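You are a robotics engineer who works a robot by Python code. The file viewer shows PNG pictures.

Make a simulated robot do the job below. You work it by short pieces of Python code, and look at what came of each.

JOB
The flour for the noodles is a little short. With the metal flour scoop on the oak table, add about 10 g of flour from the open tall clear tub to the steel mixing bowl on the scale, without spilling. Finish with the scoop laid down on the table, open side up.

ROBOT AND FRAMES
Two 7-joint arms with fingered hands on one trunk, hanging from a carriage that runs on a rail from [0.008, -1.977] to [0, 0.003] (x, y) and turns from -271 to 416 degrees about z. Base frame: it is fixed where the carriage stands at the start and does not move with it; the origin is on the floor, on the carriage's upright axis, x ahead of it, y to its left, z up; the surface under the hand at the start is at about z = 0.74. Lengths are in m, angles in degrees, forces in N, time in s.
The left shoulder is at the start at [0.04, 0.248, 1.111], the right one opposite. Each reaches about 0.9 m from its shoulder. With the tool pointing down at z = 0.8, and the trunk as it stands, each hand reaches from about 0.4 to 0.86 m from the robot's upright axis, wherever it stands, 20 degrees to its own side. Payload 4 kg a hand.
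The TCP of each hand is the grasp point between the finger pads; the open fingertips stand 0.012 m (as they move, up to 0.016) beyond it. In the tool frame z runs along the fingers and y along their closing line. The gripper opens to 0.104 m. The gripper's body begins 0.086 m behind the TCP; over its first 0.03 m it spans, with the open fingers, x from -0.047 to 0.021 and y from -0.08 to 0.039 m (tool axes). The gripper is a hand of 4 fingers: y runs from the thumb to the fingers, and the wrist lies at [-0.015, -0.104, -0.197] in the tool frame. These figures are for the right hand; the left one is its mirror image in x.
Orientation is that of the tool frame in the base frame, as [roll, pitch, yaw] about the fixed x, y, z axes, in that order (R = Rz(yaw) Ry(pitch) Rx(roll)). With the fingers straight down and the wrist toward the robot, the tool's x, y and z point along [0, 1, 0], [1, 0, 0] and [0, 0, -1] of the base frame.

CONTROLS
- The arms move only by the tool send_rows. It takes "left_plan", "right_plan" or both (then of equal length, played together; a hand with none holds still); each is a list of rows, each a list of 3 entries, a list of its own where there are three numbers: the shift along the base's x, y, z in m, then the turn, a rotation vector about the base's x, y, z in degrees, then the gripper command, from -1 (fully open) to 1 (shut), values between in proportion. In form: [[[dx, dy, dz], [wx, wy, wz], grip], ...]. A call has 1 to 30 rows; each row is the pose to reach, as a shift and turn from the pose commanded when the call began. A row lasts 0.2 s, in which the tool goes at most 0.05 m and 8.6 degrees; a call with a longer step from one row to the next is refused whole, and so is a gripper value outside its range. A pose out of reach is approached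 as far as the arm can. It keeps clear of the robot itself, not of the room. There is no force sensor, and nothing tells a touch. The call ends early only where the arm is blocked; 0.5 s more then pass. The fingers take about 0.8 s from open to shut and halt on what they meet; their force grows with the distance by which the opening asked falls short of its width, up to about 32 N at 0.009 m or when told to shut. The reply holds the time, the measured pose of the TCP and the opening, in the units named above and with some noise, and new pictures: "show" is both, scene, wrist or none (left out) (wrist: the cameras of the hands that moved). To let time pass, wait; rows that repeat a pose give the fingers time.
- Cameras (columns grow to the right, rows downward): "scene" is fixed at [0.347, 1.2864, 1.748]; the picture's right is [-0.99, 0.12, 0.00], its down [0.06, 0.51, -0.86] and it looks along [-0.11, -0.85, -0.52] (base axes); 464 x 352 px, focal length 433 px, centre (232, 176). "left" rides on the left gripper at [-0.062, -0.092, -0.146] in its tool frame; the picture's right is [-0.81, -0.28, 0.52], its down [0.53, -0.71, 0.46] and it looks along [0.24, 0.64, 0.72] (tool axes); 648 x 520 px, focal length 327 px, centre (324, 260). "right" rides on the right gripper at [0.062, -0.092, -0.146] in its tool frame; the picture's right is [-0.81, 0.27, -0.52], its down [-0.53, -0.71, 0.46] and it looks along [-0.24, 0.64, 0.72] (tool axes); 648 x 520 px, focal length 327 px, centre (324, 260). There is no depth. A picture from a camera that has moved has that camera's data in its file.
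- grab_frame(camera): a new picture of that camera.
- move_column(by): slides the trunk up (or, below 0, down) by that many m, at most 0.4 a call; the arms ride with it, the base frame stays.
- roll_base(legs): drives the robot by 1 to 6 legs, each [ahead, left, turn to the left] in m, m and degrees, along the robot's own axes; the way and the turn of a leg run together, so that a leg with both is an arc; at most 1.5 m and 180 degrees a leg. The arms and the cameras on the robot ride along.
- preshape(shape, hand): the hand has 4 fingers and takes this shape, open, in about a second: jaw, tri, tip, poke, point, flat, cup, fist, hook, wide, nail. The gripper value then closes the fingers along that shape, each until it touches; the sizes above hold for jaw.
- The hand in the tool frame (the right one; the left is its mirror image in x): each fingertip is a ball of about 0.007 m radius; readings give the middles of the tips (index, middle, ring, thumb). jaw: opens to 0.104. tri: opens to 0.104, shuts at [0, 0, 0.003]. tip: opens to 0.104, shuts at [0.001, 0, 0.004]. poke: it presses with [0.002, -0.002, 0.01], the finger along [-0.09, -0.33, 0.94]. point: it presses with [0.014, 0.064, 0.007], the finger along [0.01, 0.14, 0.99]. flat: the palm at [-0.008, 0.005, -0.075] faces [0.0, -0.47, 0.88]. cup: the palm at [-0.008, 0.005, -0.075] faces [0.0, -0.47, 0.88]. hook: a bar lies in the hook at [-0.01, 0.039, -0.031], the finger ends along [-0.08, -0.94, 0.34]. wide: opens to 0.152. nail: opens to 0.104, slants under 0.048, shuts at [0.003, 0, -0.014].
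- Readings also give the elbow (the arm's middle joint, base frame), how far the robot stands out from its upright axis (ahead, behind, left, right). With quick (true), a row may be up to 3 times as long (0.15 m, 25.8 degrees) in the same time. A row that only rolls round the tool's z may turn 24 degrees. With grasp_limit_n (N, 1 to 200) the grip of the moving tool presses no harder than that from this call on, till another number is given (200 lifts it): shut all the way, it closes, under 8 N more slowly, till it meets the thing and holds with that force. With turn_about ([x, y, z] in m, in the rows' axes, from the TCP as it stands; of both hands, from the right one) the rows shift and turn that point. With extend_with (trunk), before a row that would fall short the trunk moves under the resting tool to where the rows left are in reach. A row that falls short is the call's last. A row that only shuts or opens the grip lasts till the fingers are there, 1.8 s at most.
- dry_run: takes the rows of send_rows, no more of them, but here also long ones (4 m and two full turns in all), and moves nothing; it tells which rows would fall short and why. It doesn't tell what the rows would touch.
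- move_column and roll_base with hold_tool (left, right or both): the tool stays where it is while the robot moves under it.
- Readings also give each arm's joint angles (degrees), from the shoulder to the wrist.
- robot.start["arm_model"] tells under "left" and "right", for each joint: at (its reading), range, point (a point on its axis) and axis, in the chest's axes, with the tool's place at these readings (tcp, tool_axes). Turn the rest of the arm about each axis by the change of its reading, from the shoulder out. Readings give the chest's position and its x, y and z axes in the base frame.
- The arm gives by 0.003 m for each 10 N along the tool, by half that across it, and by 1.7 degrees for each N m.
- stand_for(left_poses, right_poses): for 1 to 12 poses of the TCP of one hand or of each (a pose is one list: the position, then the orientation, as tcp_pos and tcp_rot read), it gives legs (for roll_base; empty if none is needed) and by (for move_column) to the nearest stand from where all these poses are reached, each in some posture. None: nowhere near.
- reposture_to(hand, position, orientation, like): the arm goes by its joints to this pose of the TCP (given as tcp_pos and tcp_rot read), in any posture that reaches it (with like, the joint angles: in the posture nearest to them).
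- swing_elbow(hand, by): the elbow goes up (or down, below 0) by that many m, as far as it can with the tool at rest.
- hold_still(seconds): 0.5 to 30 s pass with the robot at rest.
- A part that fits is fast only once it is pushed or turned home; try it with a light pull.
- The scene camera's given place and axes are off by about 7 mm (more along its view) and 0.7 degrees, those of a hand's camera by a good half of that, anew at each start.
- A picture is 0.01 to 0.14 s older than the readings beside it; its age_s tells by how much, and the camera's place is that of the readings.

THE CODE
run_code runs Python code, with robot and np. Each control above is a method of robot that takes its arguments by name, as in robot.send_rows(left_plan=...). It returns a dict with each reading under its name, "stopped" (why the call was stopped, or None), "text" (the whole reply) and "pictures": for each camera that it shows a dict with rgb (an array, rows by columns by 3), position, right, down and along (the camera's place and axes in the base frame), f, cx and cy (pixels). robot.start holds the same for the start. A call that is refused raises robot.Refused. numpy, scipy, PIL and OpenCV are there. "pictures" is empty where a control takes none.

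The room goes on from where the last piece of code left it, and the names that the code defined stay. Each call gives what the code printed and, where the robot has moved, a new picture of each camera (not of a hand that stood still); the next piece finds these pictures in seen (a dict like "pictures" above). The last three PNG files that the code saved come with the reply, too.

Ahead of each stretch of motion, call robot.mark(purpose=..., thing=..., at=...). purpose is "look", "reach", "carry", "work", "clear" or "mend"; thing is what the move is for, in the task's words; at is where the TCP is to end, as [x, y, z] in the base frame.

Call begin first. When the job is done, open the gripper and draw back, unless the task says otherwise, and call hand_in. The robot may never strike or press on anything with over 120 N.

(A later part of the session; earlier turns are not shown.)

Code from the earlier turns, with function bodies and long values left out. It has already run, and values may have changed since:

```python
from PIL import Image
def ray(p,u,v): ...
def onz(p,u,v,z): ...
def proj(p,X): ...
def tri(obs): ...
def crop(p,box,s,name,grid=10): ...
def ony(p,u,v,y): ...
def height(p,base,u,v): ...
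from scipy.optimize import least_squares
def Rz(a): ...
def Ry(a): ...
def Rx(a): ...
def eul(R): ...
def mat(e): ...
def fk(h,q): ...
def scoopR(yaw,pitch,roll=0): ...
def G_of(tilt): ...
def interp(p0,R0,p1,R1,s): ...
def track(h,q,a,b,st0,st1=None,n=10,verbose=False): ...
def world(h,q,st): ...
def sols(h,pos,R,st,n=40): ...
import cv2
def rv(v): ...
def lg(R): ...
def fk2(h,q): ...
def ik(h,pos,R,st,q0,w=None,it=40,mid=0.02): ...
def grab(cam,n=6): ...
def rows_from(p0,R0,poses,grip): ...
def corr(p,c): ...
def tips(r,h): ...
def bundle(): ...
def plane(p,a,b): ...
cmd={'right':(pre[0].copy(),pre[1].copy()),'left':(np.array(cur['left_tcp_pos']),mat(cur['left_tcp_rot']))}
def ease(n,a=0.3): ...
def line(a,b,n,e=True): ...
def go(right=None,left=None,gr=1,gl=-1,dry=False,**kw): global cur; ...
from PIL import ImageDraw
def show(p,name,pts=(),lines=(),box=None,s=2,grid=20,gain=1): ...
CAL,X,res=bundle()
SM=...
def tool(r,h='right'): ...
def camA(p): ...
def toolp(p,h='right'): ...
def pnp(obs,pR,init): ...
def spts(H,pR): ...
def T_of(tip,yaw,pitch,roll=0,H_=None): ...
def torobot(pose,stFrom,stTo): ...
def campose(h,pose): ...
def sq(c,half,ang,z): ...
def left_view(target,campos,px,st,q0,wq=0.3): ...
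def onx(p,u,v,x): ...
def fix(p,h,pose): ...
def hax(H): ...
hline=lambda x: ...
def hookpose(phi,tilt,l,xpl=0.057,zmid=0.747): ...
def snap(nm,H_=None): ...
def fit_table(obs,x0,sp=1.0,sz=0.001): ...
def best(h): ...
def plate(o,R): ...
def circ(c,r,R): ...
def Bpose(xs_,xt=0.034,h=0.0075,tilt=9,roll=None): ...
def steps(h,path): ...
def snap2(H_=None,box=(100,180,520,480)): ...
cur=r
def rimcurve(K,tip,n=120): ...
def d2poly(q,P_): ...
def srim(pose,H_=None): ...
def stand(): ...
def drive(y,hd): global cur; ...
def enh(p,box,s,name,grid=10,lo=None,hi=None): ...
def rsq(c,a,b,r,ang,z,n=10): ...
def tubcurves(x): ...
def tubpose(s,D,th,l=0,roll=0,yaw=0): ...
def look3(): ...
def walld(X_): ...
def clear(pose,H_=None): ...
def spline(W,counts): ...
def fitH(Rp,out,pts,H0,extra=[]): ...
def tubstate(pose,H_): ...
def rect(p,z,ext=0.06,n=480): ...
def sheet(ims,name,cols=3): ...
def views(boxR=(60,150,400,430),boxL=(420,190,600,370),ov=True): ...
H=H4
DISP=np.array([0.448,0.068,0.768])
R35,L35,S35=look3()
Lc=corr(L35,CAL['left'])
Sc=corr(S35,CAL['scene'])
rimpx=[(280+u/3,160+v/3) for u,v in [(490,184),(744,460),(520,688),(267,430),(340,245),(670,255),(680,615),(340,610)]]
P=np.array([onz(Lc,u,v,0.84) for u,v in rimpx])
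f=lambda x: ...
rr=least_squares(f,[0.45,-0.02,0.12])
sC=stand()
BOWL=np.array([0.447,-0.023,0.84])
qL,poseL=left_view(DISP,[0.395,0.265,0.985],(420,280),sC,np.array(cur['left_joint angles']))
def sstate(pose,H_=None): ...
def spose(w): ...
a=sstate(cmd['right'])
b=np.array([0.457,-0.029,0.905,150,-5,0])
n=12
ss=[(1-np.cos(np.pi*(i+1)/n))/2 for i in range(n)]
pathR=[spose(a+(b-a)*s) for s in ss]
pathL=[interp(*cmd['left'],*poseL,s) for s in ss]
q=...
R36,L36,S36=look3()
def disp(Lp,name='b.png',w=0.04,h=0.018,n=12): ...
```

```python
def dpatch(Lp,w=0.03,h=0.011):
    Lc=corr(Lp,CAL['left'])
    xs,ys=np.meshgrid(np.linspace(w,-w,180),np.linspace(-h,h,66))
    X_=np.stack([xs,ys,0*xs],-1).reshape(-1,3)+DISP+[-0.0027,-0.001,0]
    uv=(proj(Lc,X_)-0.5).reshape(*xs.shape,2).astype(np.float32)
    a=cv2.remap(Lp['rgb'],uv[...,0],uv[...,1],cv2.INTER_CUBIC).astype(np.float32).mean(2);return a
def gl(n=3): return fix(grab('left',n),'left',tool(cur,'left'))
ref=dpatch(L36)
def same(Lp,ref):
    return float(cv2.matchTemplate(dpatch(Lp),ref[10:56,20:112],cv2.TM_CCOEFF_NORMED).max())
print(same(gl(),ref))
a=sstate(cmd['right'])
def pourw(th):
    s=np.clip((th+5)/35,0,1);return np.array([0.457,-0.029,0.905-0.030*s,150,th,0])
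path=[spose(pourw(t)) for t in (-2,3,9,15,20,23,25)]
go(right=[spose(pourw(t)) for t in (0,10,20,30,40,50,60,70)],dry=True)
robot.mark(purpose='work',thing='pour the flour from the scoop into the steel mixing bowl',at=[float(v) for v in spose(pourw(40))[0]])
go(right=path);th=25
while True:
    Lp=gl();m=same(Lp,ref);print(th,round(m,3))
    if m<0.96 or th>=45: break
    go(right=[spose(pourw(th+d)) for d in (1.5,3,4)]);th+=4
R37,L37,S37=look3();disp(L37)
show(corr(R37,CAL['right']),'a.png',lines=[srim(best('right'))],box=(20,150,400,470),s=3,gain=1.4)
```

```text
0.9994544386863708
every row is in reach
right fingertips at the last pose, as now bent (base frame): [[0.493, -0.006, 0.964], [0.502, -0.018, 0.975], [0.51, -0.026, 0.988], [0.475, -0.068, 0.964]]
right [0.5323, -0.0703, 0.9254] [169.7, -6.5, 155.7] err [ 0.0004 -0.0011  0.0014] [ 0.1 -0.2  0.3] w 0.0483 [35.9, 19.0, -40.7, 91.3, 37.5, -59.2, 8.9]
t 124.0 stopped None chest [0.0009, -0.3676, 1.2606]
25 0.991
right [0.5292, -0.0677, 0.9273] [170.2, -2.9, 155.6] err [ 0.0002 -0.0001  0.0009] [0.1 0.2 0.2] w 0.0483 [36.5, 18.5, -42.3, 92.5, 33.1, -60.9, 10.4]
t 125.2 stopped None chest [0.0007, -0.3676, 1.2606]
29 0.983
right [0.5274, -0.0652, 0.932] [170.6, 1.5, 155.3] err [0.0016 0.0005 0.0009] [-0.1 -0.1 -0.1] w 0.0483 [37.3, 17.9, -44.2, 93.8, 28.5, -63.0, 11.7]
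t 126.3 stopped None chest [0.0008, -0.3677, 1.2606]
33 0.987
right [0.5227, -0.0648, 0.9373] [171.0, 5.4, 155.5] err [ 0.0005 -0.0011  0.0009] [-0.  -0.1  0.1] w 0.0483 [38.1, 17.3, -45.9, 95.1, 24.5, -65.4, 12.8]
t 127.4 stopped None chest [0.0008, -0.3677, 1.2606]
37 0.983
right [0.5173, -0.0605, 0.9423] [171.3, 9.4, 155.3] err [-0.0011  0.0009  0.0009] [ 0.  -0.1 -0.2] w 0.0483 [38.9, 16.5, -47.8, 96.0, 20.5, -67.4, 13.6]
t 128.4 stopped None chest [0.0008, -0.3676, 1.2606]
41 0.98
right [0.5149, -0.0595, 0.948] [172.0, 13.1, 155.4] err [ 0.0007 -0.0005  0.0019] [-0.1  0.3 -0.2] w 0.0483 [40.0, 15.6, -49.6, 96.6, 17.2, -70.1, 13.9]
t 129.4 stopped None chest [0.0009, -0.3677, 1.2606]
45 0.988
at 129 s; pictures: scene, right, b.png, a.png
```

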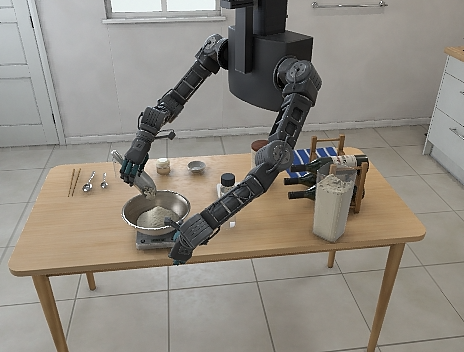

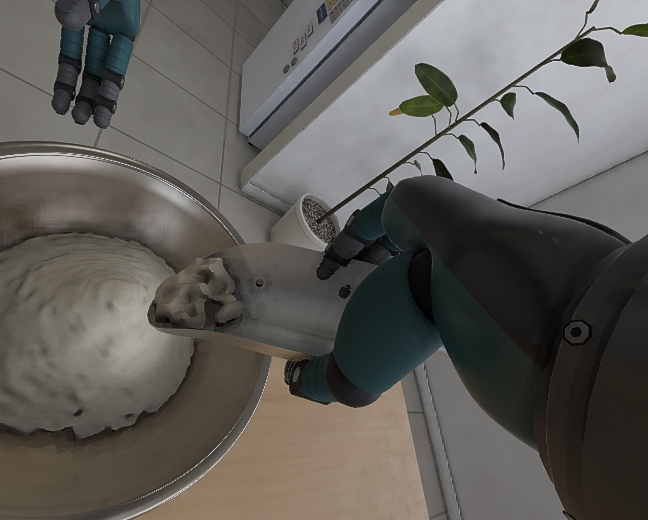

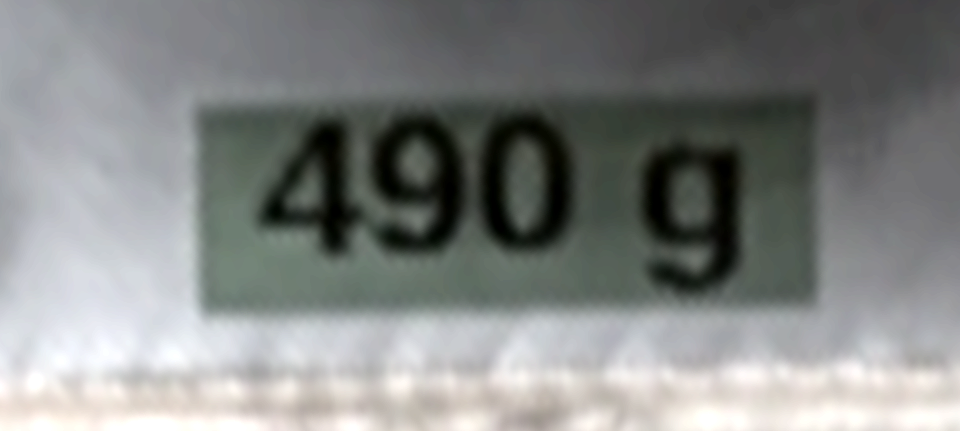

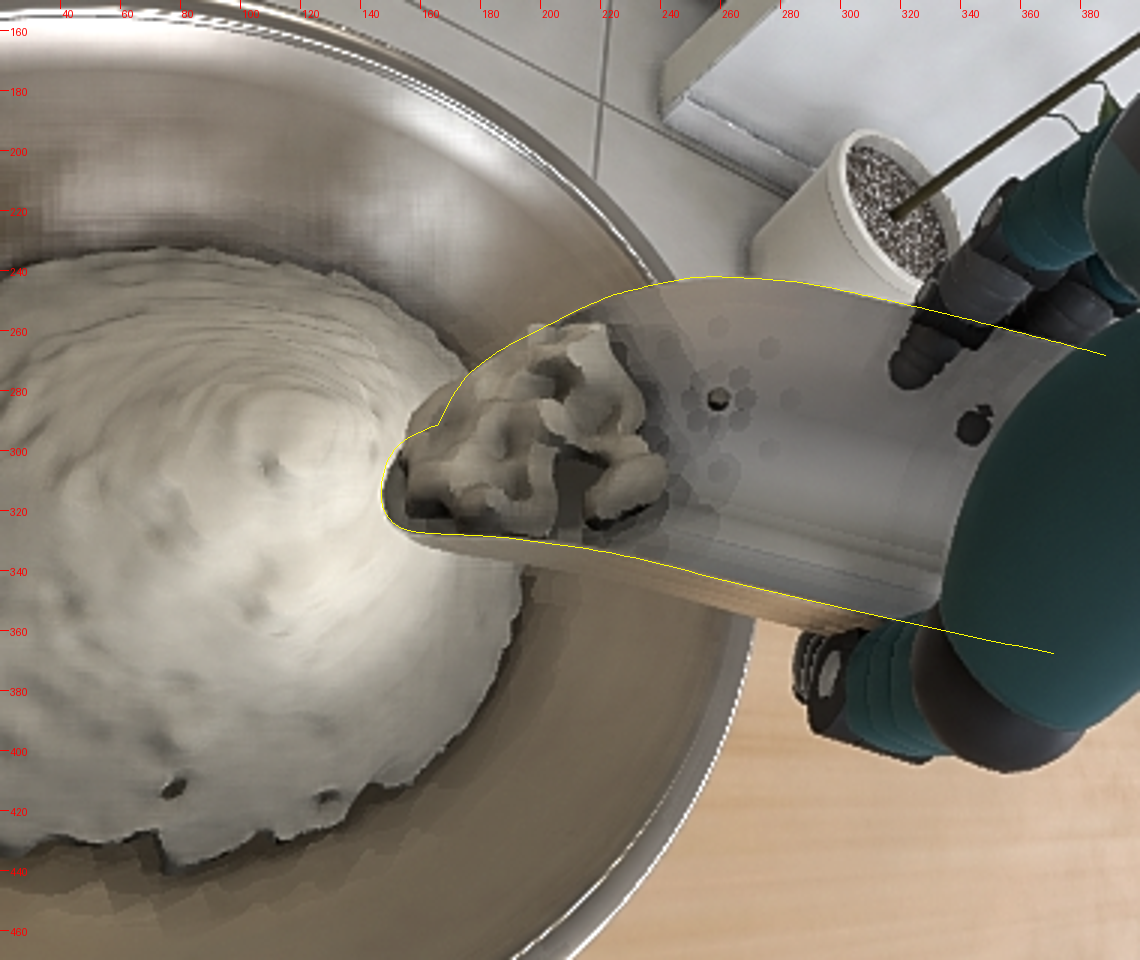

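```python
ref=dpatch(L37)
robot.mark(purpose='work',thing='pour the flour from the scoop into the steel mixing bowl',at=[float(v) for v in spose(pourw(60))[0]])
while True:
    go(right=[spose(pourw(th+d)) for d in (1.5,3,4)]);th+=4
    Lp=gl();m=same(Lp,ref);print(th,round(m,3))
    if m<0.96 or th>=65: break
R38,L38,S38=look3();disp(L38)
show(corr(R38,CAL['right']),'a.png',lines=[srim(best('right'))],box=(20,150,400,470),s=3,gain=1.4)
```

```text
right [0.5114, -0.0557, 0.9522] [172.2, 17.2, 155.6] err [0.0016 0.0008 0.0018] [-0.   0.1 -0.1] w 0.0483 [40.9, 14.6, -51.7, 97.0, 13.3, -72.2, 14.3]
t 130.5 stopped None chest [0.0008, -0.3677, 1.2606]
49 0.991
right [0.5047, -0.0546, 0.9556] [172.5, 21.5, 155.6] err [-0.0004 -0.0008  0.0012] [-0.  -0.3 -0.2] w 0.0483 [41.7, 13.6, -53.9, 97.3, 9.6, -74.3, 14.5]
t 131.8 stopped None chest [0.0008, -0.3677, 1.2606]
53 0.998
right [0.5001, -0.0519, 0.9601] [173.0, 25.2, 155.6] err [-0.0001 -0.001   0.0021] [ 0.   0.  -0.4] w 0.0483 [42.5, 12.6, -56.1, 97.5, 6.3, -76.6, 14.7]
t 132.9 stopped None chest [0.0008, -0.3677, 1.2606]
57 0.994
right [0.4954, -0.0481, 0.9614] [173.5, 29.0, 156.0] err [ 0.0004 -0.0001  0.0002] [ 0.1  0.2 -0.2] w 0.0483 [43.5, 11.4, -58.1, 97.2, 3.4, -78.8, 14.4]
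t 133.9 stopped None chest [0.0008, -0.3677, 1.2606]
61 0.995
right [0.4894, -0.0458, 0.9655] [173.8, 33.3, 156.1] err [-0.0004 -0.0009  0.0016] [ 0.1 -0.2 -0.2] w 0.0483 [44.3, 10.1, -60.6, 96.7, -0.3, -80.7, 14.3]
t 135.0 stopped None chest [0.0009, -0.3677, 1.2606]
65 0.996
at 135 s; pictures: scene, right, b.png, a.png
```

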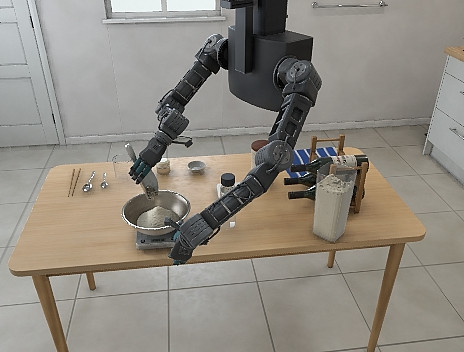

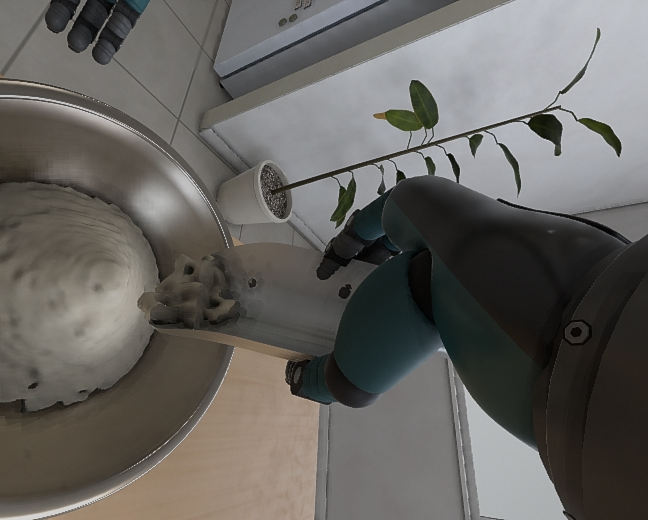

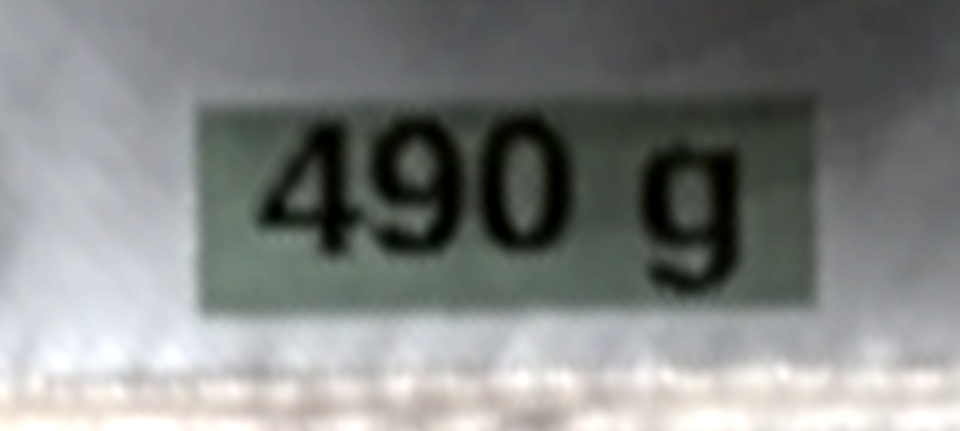

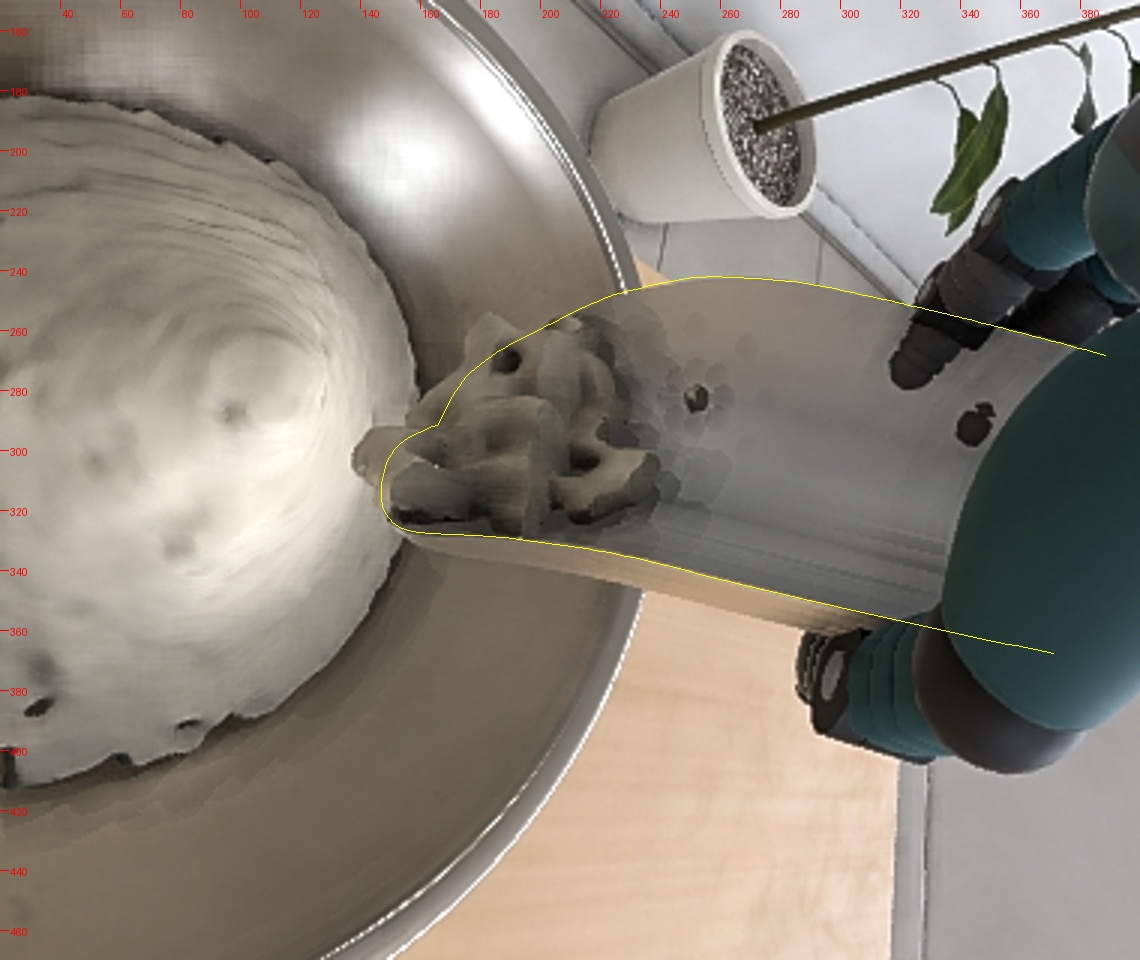

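```python
go(right=[spose(pourw(t)) for t in (70,80,90,100,110)],dry=True)
ref=dpatch(L38)
robot.mark(purpose='work',thing='pour the flour from the scoop into the steel mixing bowl',at=[float(v) for v in spose(pourw(80))[0]])
while True:
    go(right=[spose(pourw(th+d)) for d in (2,4,5)]);th+=5
    Lp=gl();m=same(Lp,ref);print(th,round(m,3))
    if m<0.96 or th>=85 or cur['stopped']: break
R39,L39,S39=look3();disp(L39)
show(corr(R39,CAL['right']),'a.png',lines=[srim(best('right'))],box=(20,150,400,470),s=3,gain=1.4)
```

```text
every row is in reach
right fingertips at the last pose, as now bent (base frame): [[0.44, 0.025, 0.956], [0.44, 0.018, 0.974], [0.44, 0.016, 0.991], [0.419, -0.035, 0.966]]
right [0.4837, -0.0421, 0.9668] [174.6, 38.0, 156.5] err [ 0.0008 -0.0011  0.0001] [ 0.2  0.1 -0.3] w 0.0483 [45.3, 8.4, -63.4, 95.6, -3.9, -83.0, 13.9]
t 135.9 stopped None chest [0.0008, -0.3676, 1.2606]
70 0.99
right [0.4759, -0.0379, 0.9706] [175.4, 43.3, 157.1] err [-0.     -0.001   0.0017] [ 0.  -0.2 -0.2] w 0.0483 [47.2, 6.9, -67.4, 94.5, -7.0, -85.6, 14.1]
t 136.9 stopped None chest [0.002, -0.3681, 1.2598]
75 0.933
at 138 s; pictures: scene, right, b.png, a.png
```

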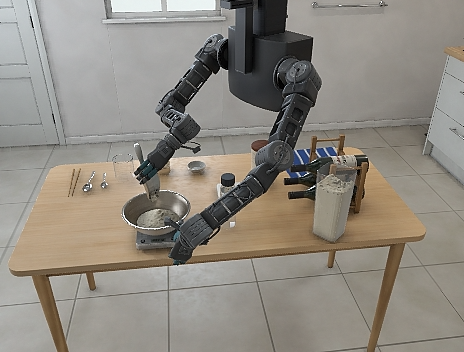

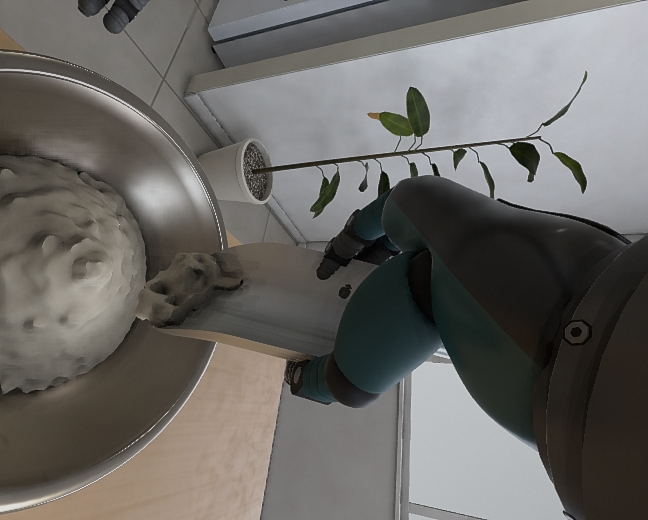

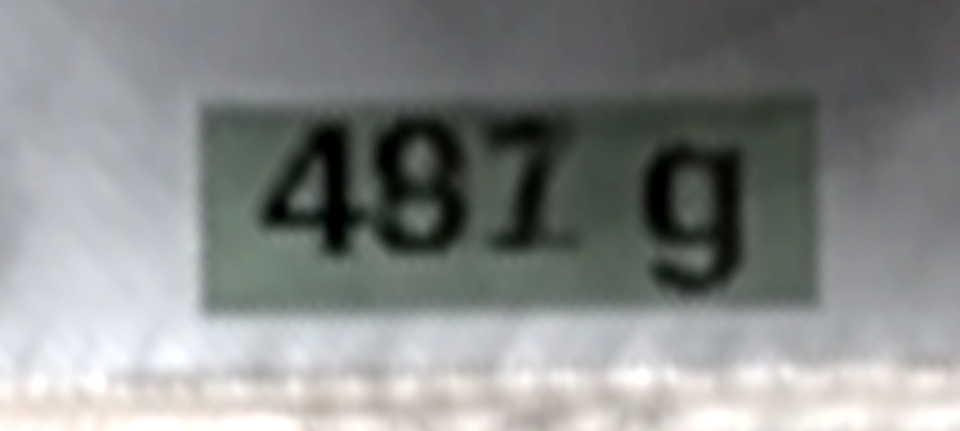

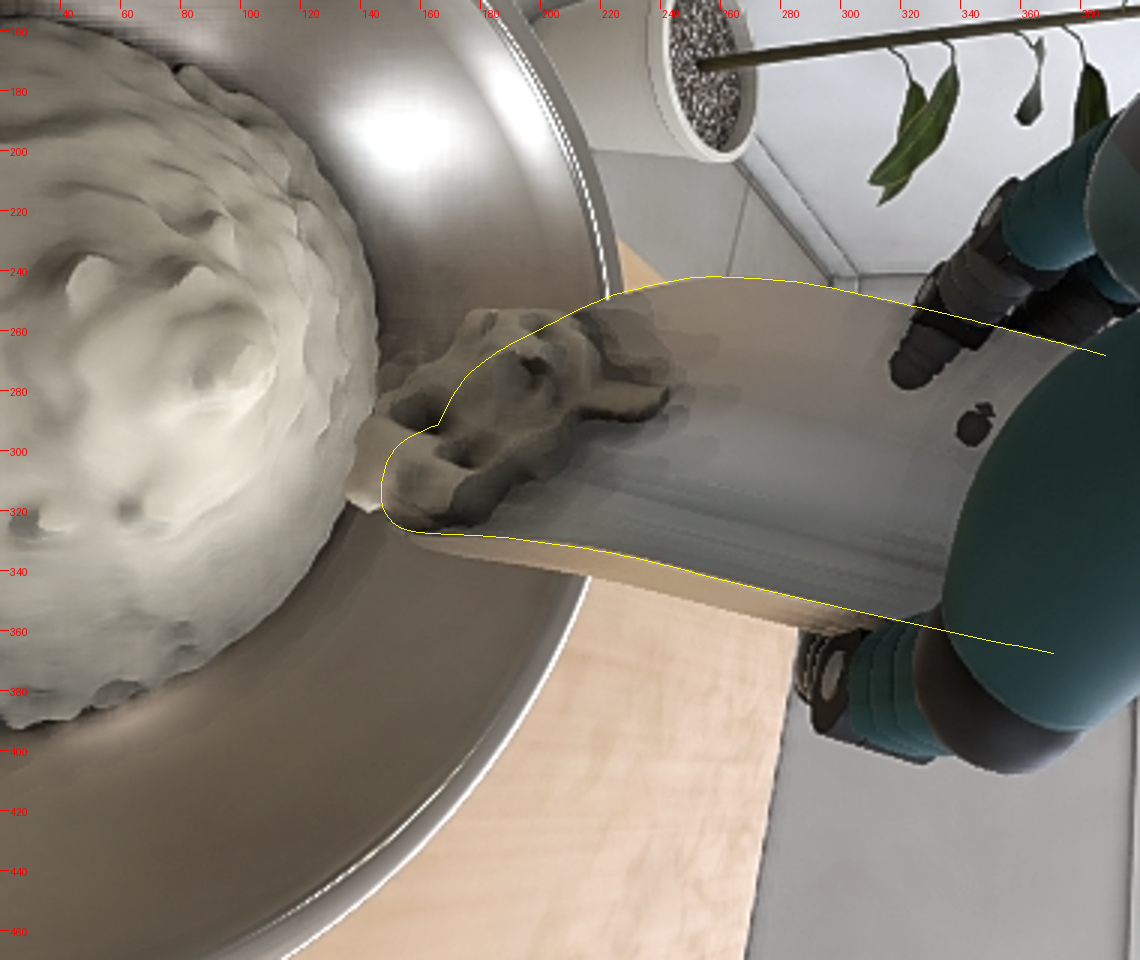

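```python
def readseq(n=6,dt=0.3,name='b.png'):
    import time as _t
    ims=[]
    for i in range(n):
        r=robot.grab_frame(camera='left');p=fix(r['pictures']['left'],'left',tool(cur,'left'))
        a=dpatch(p);lo,hi=np.percentile(a,[1,99]);im=Image.fromarray(np.clip((a-lo)/(hi-lo)*255,0,255).astype(np.uint8)).resize((360,132),Image.BICUBIC).convert('RGB')
        ImageDraw.Draw(im).text((2,2),str(r.get('time')),fill='red');ims.append(im);_t.sleep(dt)
    sheet(ims,name)
readseq()
R40,L40,S40=look3()
show(corr(R40,CAL['right']),'a.png',lines=[srim(best('right'))],box=(0,120,400,470),s=3,gain=1.4)
crop(L40,(330,200,648,520),3,'c.png',0)
```

```text
at 138 s; pictures: b.png, a.png, c.png
```

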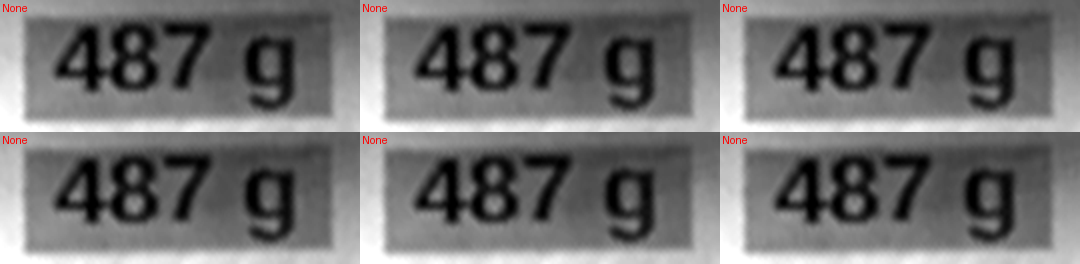

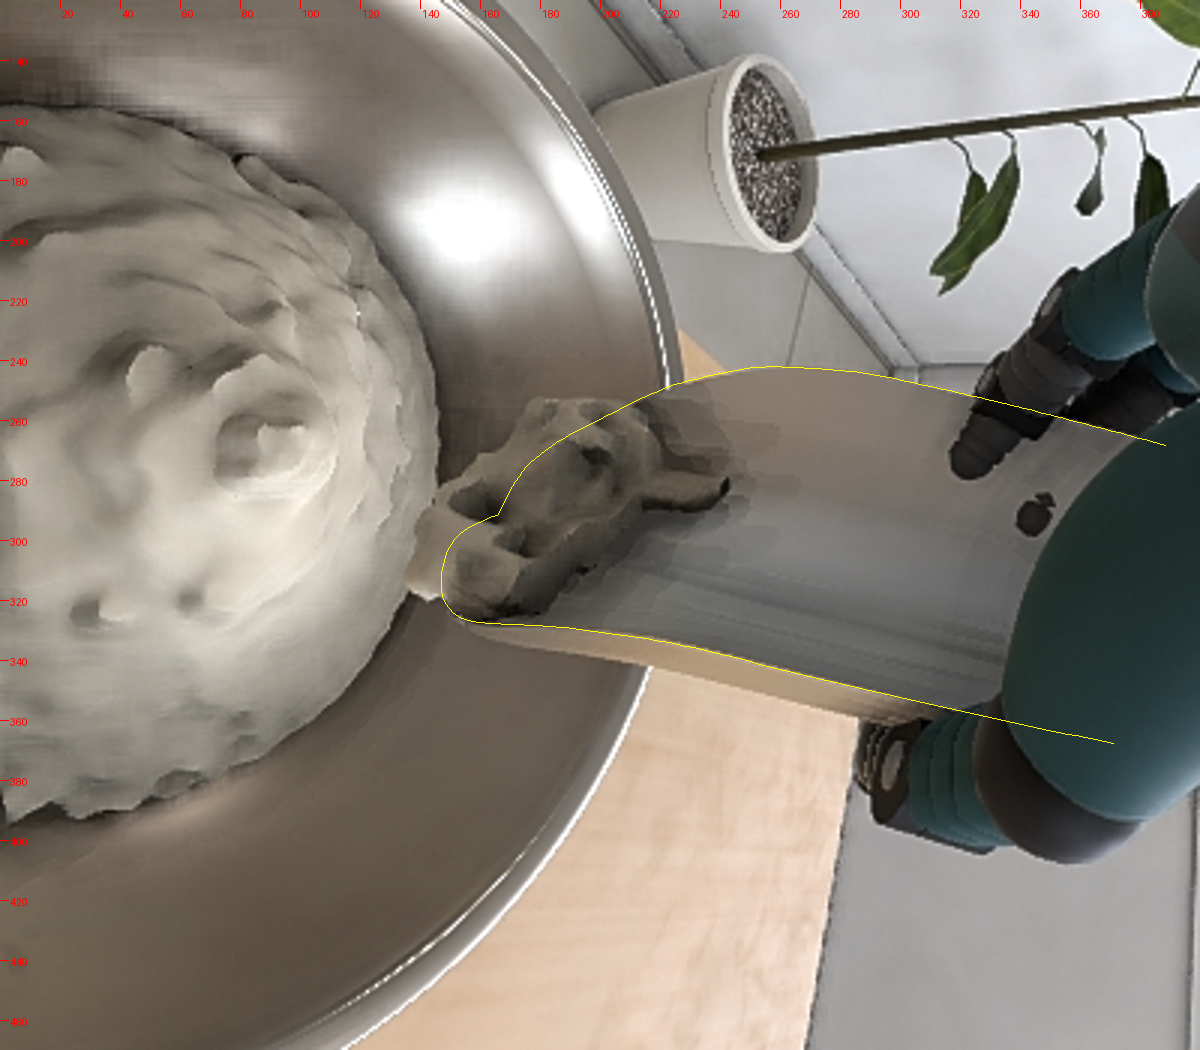

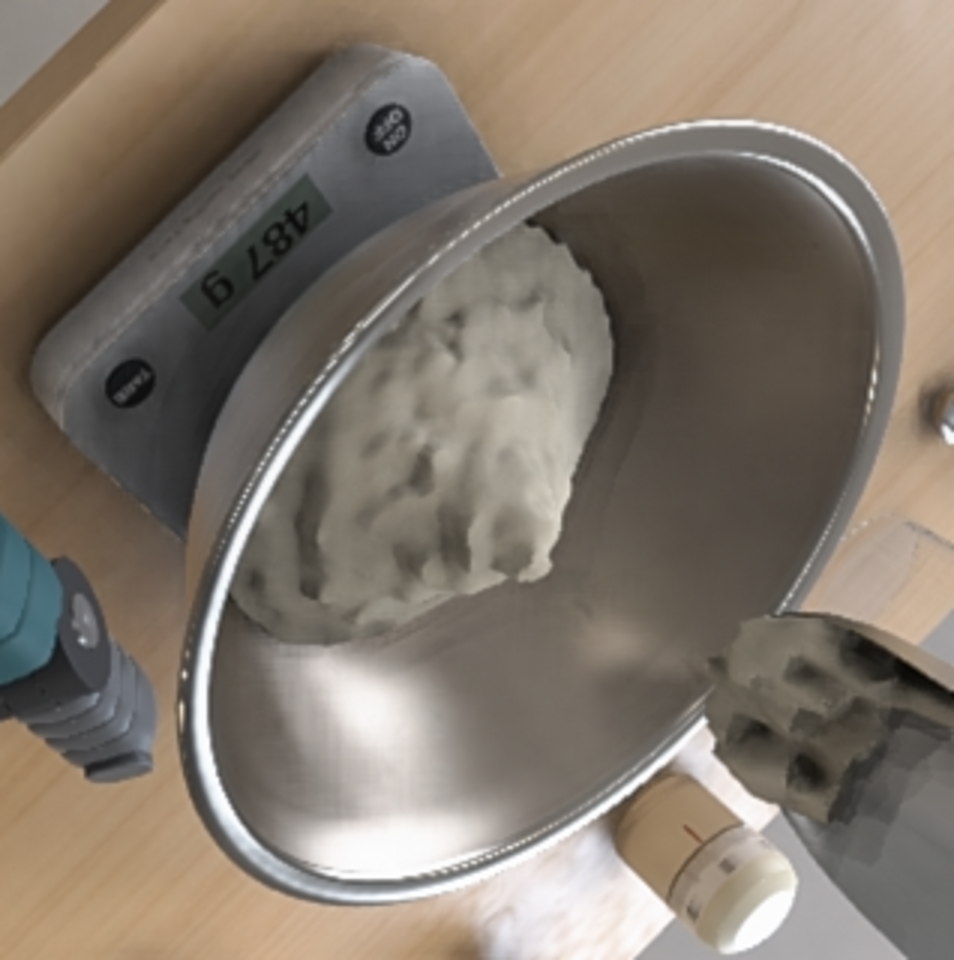

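```python
def watch(n=4,dt=0.5,name='b.png'):
    global cur
    ims=[]
    for i in range(n):
        cur=robot.hold_still(seconds=dt)
        r=robot.grab_frame(camera='left');p=fix(r['pictures']['left'],'left',tool(cur,'left'))
        a=dpatch(p);lo,hi=np.percentile(a,[1,99]);im=Image.fromarray(np.clip((a-lo)/(hi-lo)*255,0,255).astype(np.uint8)).resize((360,132),Image.BICUBIC).convert('RGB')
        ImageDraw.Draw(im).text((2,2),str(cur.get('time')),fill='red');ims.append(im)
    sheet(ims,name)
watch(3,0.6)
R41,L41,S41=look3()
show(corr(R41,CAL['right']),'a.png',lines=[srim(best('right'))],box=(0,120,400,470),s=3,gain=1.4)
crop(L41,(330,200,648,520),3,'c.png',0)
```

```text
at 139 s; pictures: scene, b.png, a.png, c.png
```

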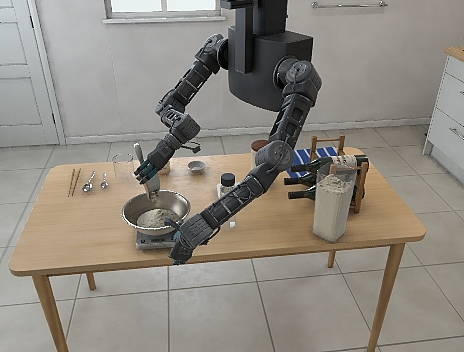

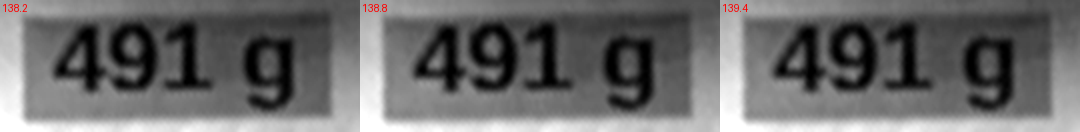

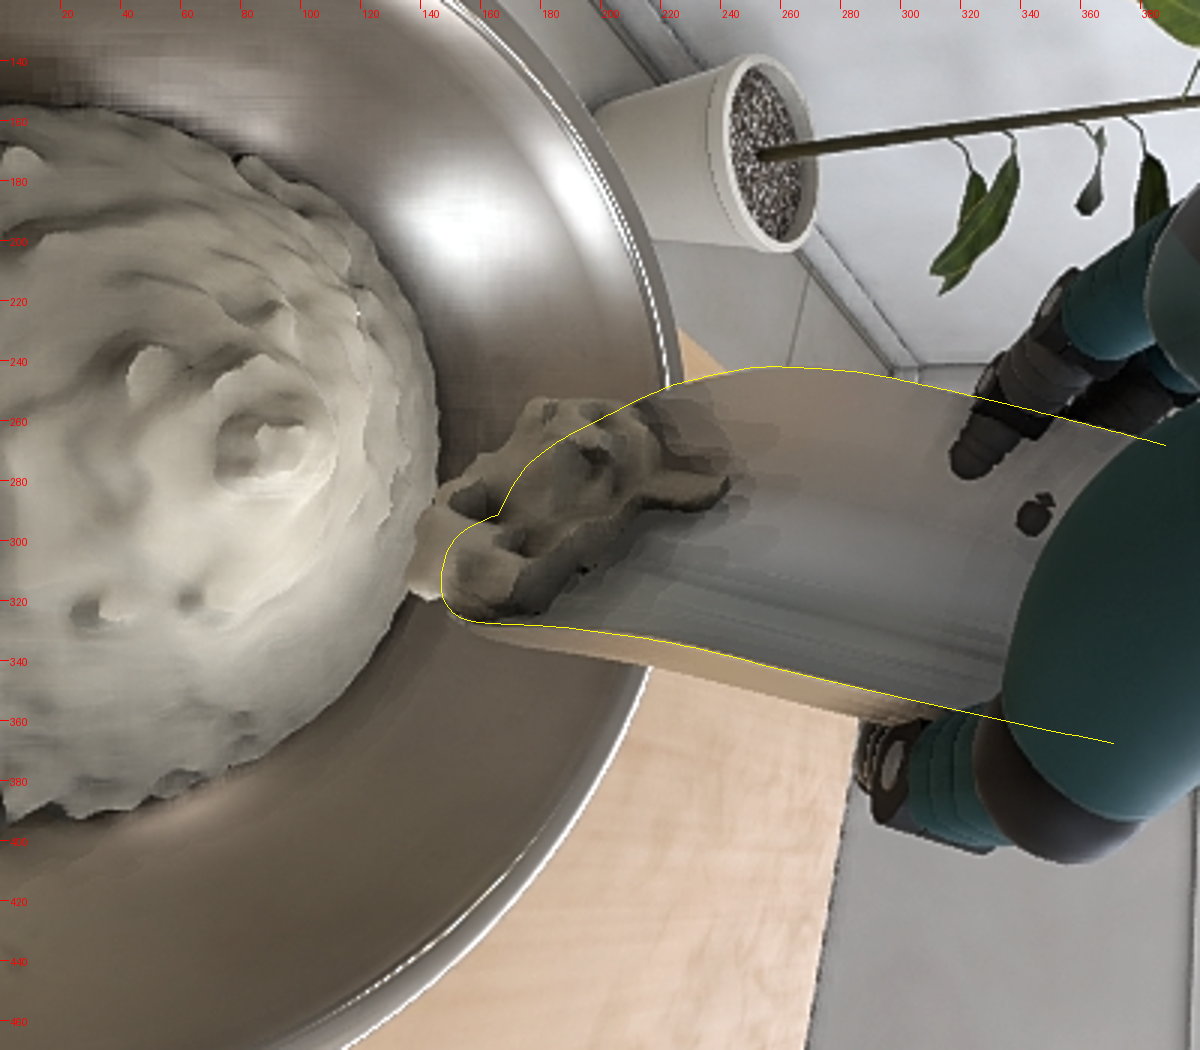

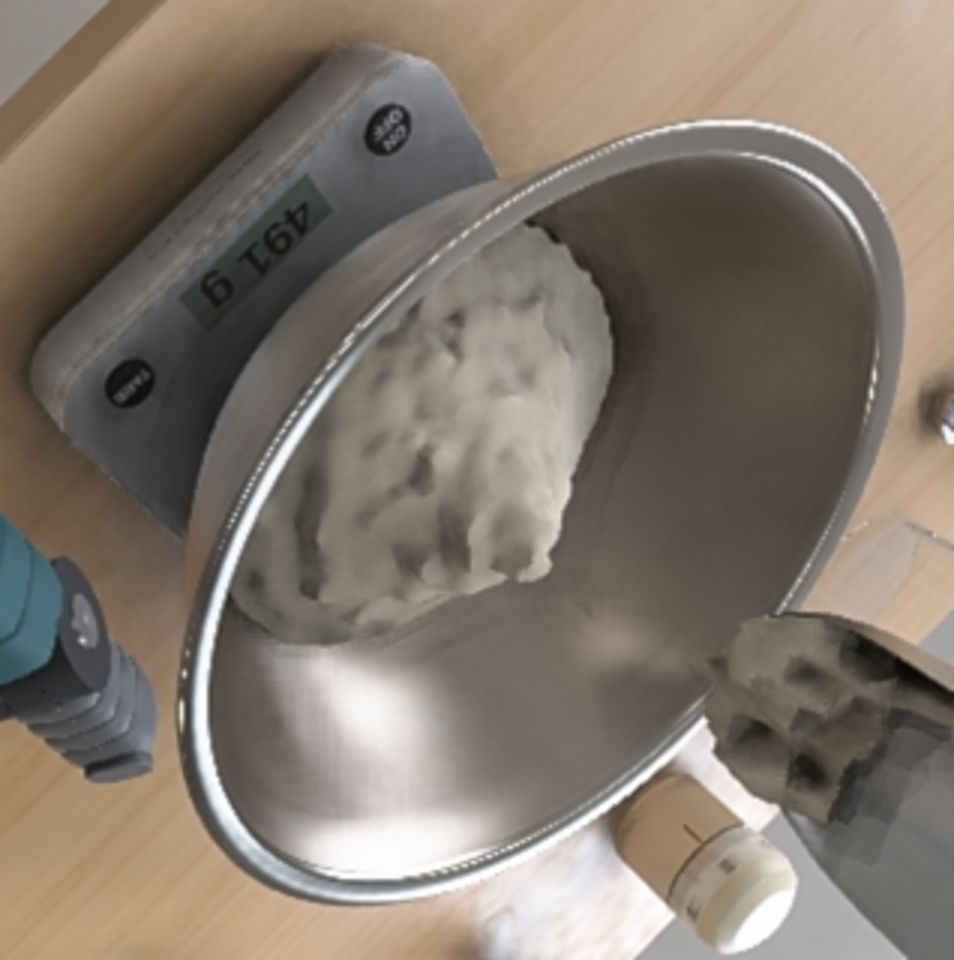

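```python
ref=dpatch(L41)
robot.mark(purpose='work',thing='pour the flour from the scoop into the steel mixing bowl',at=[float(v) for v in spose(pourw(90))[0]])
while True:
    go(right=[spose(pourw(th+d)) for d in (2,4,5)]);th+=5
    Lp=gl();m=same(Lp,ref);print(th,round(m,3))
    if m<0.96 or th>=95 or cur['stopped']: break
watch(2,0.6)
R42,L42,S42=look3()
show(corr(R42,CAL['right']),'a.png',lines=[srim(best('right'))],box=(0,120,400,470),s=3,gain=1.4)
crop(L42,(330,200,648,520),3,'c.png',0)
```

```text
right [0.4684, -0.033, 0.9714] [176.5, 47.9, 157.8] err [-0.0004 -0.0002  0.0011] [ 0.1  0.1 -0.3] w 0.0483 [48.1, 4.9, -70.1, 92.6, -10.0, -87.7, 13.4]
t 140.3 stopped None chest [0.0021, -0.368, 1.2598]
80 0.997
right [0.4613, -0.0279, 0.9725] [177.8, 53.2, 159.3] err [-0.0002  0.0007  0.0015] [-0.1 -0.2  0.2] w 0.0483 [49.0, 3.2, -73.2, 90.8, -13.3, -89.3, 12.5]
t 141.3 stopped None chest [0.0022, -0.3682, 1.2598]
85 0.996
right [0.4534, -0.0252, 0.9714] [179.2, 57.9, 160.4] err [-0.0009 -0.0008  0.0005] [-0.   0.   0.2] w 0.0483 [49.6, 1.0, -76.1, 88.5, -16.3, -91.2, 11.8]
t 142.5 stopped None chest [0.002, -0.3681, 1.2598]
90 0.874
at 144 s; pictures: scene, right, b.png, a.png, c.png
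```

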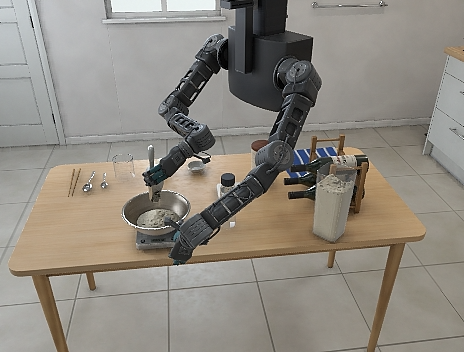

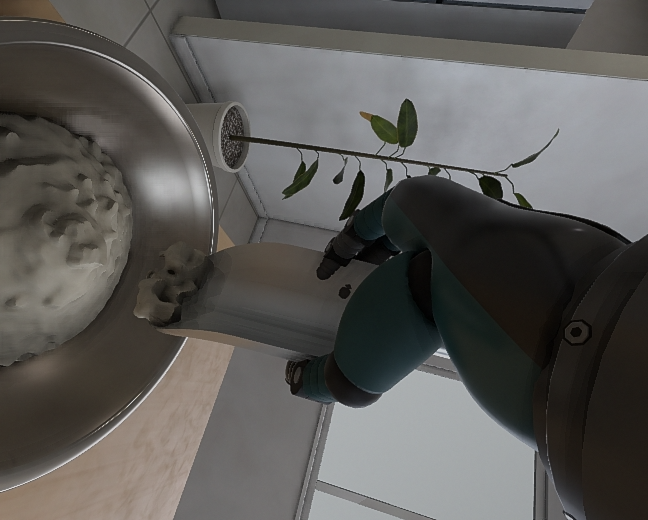

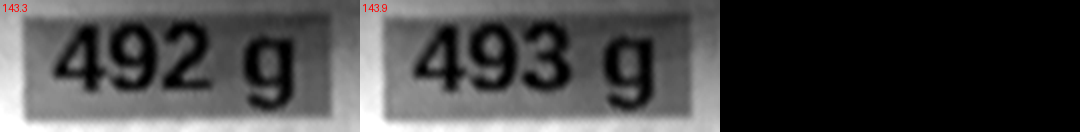

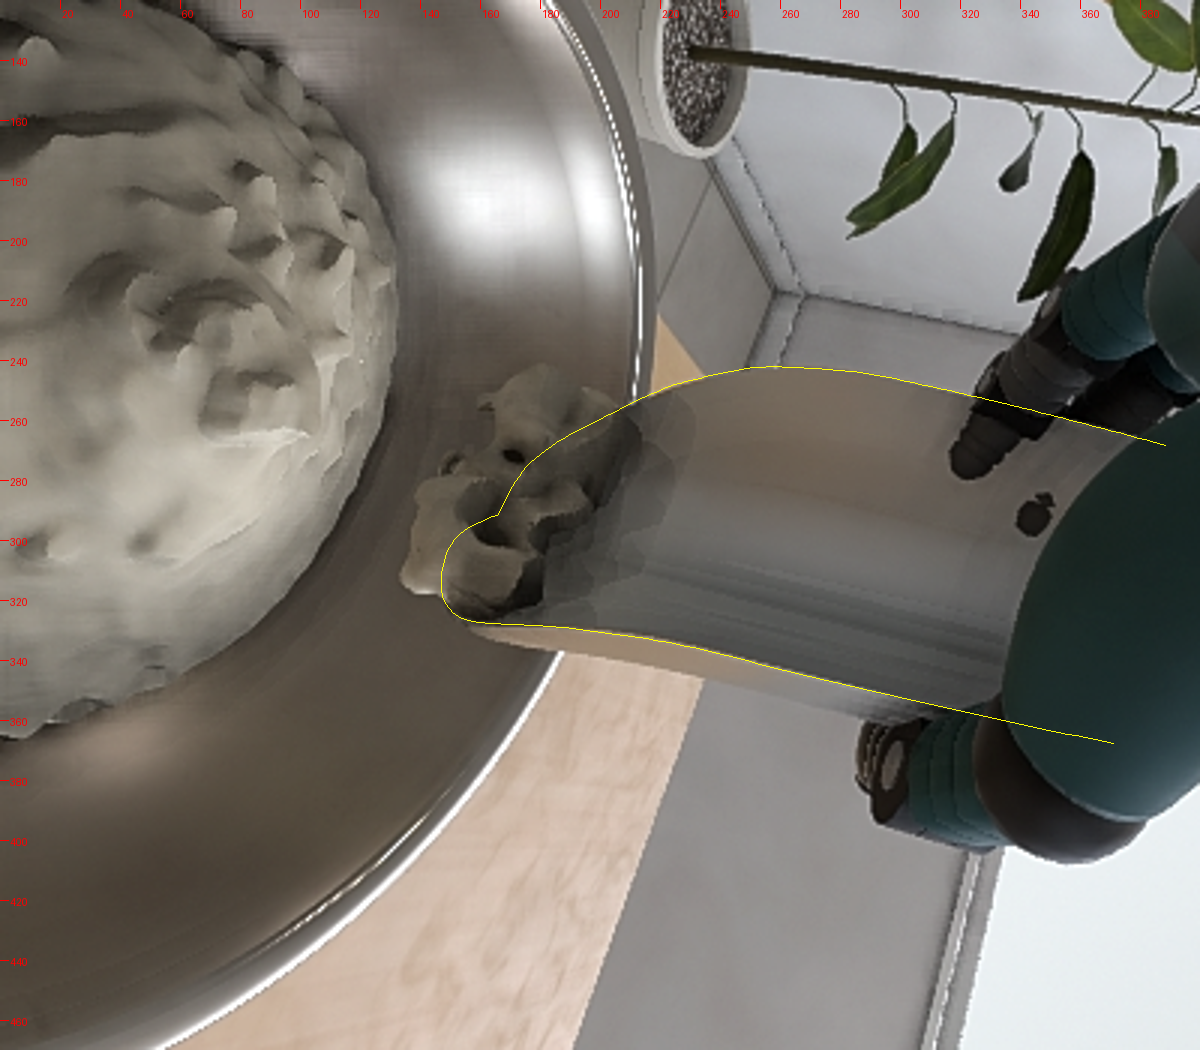

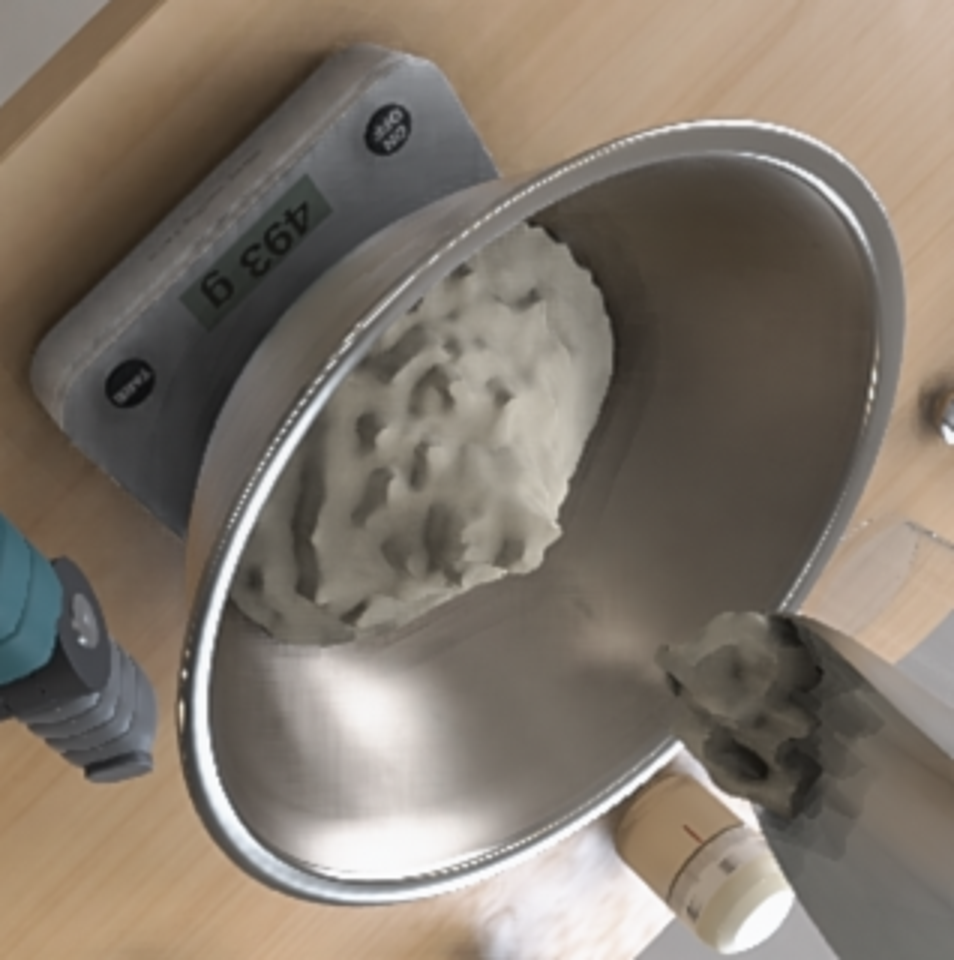

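```python
q=np.array(cur['right_joint angles'])
for t in (90,100,110,120,130):
    p=spose(pourw(t));q,e,er,pts=ik('right',p[0],p[1],sC,q,mid=0.0)
    print(t,q.round(0),round(e,4),'elbow',pts[3].round(3),'wrist',pts[5].round(3),'cam',(p[0]+p[1]@[0.062,-0.092,-0.146]).round(3))
go(right=[spose(pourw(t)) for t in (100,110,120,130)],dry=True)
```

```text
90 [ 50.   1. -76.  88. -16. -91.  12.] 0.0 elbow [ 0.366 -0.41   1.056] wrist [ 0.269 -0.072  1.087] cam [ 0.276 -0.06   0.995]
100 [ 51.  -3. -82.  82. -22. -94.  11.] 0.0 elbow [ 0.353 -0.388  1.06 ] wrist [ 0.239 -0.055  1.06 ] cam [ 0.26  -0.051  0.969]
110 [ 51.  -8. -88.  75. -26. -96.   9.] 0.0 elbow [ 0.337 -0.368  1.064] wrist [ 0.214 -0.04   1.026] cam [ 0.248 -0.044  0.94 ]
120 [ 51. -13. -94.  67. -31. -97.   8.] 0.0 elbow [ 0.316 -0.35   1.065] wrist [ 0.194 -0.028  0.988] cam [ 0.24  -0.04   0.909]
130 [  50.  -18. -100.   56.  -34.  -98.    7.] 0.0 elbow [ 0.29  -0.334  1.064] wrist [ 0.18  -0.02   0.947] cam [ 0.238 -0.038  0.876]
every row is in reach
right fingertips at the last pose, as now bent (base frame): [[0.418, 0.037, 0.937], [0.414, 0.034, 0.955], [0.408, 0.035, 0.971], [0.394, -0.021, 0.95]]
at 144 s; pictures: scene
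```

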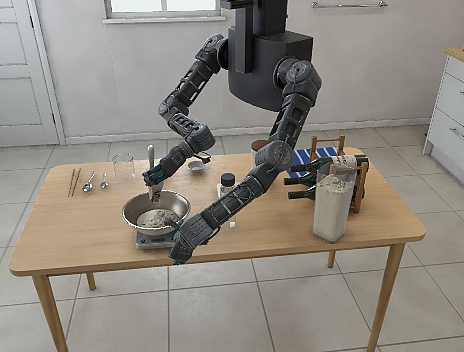

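```python
def pourw2(th):
    if th<=90: return pourw(th)
    s=np.clip((th-90)/25,0,1);return np.array([0.457+0.015*s,-0.029,0.875+0.003*s,150+18*s,th,0])
q=np.array(cur['right_joint angles'])
for t in (95,100,105,110,115,120,130):
    p=spose(pourw2(t));q,e,er,pts=ik('right',p[0],p[1],sC,q,mid=0.0)
    cam=p[0]+p[1]@[0.062,-0.092,-0.146]
    print(t,q.round(0),round(e,4),'elbow',pts[3].round(3),'wrist',pts[5].round(3),'cam',cam.round(3),np.hypot(*(cam[:2]-[0.188,-0.029])).round(3),np.hypot(*(pts[5][:2]-[0.188,-0.029])).round(3))
go(right=[spose(pourw2(t)) for t in (95,100,105,110,115,120,130)],dry=True)
ref=dpatch(L42)
robot.mark(purpose='work',thing='pour the flour from the scoop into the steel mixing bowl',at=[float(v) for v in spose(pourw2(110))[0]])
while True:
    go(right=[spose(pourw2(th+d)) for d in (2,4.5,6,7)]);th+=7
    Lp=gl();m=same(Lp,ref);print(th,round(m,3))
    if m<0.96 or th>=110 or cur['stopped']: break
watch(2,0.6)
R43,L43,S43=look3()
show(corr(R43,CAL['right']),'a.png',lines=[srim(best('right'))],box=(0,120,400,470),s=3,gain=1.6)
crop(L43,(330,200,648,520),3,'c.png',0)
```

```text
95 [ 50.   1. -79.  88. -18. -90.  10.] 0.0 elbow [ 0.368 -0.411  1.057] wrist [ 0.259 -0.076  1.075] cam [ 0.273 -0.067  0.983] 0.093 0.085
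100 [ 51.   2. -83.  89. -20. -88.   8.] 0.0 elbow [ 0.371 -0.413  1.059] wrist [ 0.25  -0.082  1.061] cam [ 0.27  -0.076  0.97 ] 0.094 0.081
105 [ 52.   3. -86.  90. -23. -87.   7.] 0.0 elbow [ 0.375 -0.416  1.06 ] wrist [ 0.242 -0.09   1.046] cam [ 0.269 -0.085  0.956] 0.099 0.082
110 [ 52.   4. -90.  90. -26. -86.   6.] 0.0 elbow [ 0.379 -0.421  1.061] wrist [ 0.236 -0.1    1.029] cam [ 0.27  -0.096  0.942] 0.106 0.086
115 [ 53.   5. -93.  91. -29. -84.   6.] 0.0 elbow [ 0.383 -0.426  1.062] wrist [ 0.232 -0.112  1.011] cam [ 0.273 -0.107  0.927] 0.115 0.094
120 [ 53.   3. -96.  88. -33. -86.   5.] 0.0 elbow [ 0.377 -0.419  1.06 ] wrist [ 0.221 -0.11   0.991] cam [ 0.269 -0.106  0.912] 0.112 0.087
130 [  52.   -0. -102.   82.  -40.  -88.    5.] 0.0 elbow [ 0.362 -0.404  1.056] wrist [ 0.205 -0.106  0.95 ] cam [ 0.266 -0.106  0.879] 0.11 0.079
every row is in reach
right fingertips at the last pose, as now bent (base frame): [[0.415, 0.022, 0.94], [0.412, 0.017, 0.958], [0.405, 0.016, 0.974], [0.41, -0.041, 0.953]]
right [0.4483, -0.0198, 0.9731] [-178.0, 64.6, 167.8] err [ 0.0008 -0.      0.0026] [0.1 0.2 0.1] w 0.0483 [50.5, 1.7, -80.5, 89.1, -19.1, -89.5, 8.9]
t 145.0 stopped None chest [0.0021, -0.368, 1.2598]
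97 0.99
right [0.4403, -0.0168, 0.9699] [-173.3, 71.6, 177.2] err [0.0001 0.0003 0.0013] [ 0.1 -0.   0. ] w 0.0483 [51.3, 2.8, -85.1, 89.8, -22.7, -87.5, 6.9]
t 146.3 stopped None chest [0.0021, -0.3681, 1.2598]
104 0.944
at 148 s; pictures: scene, right, b.png, a.png, c.png
```

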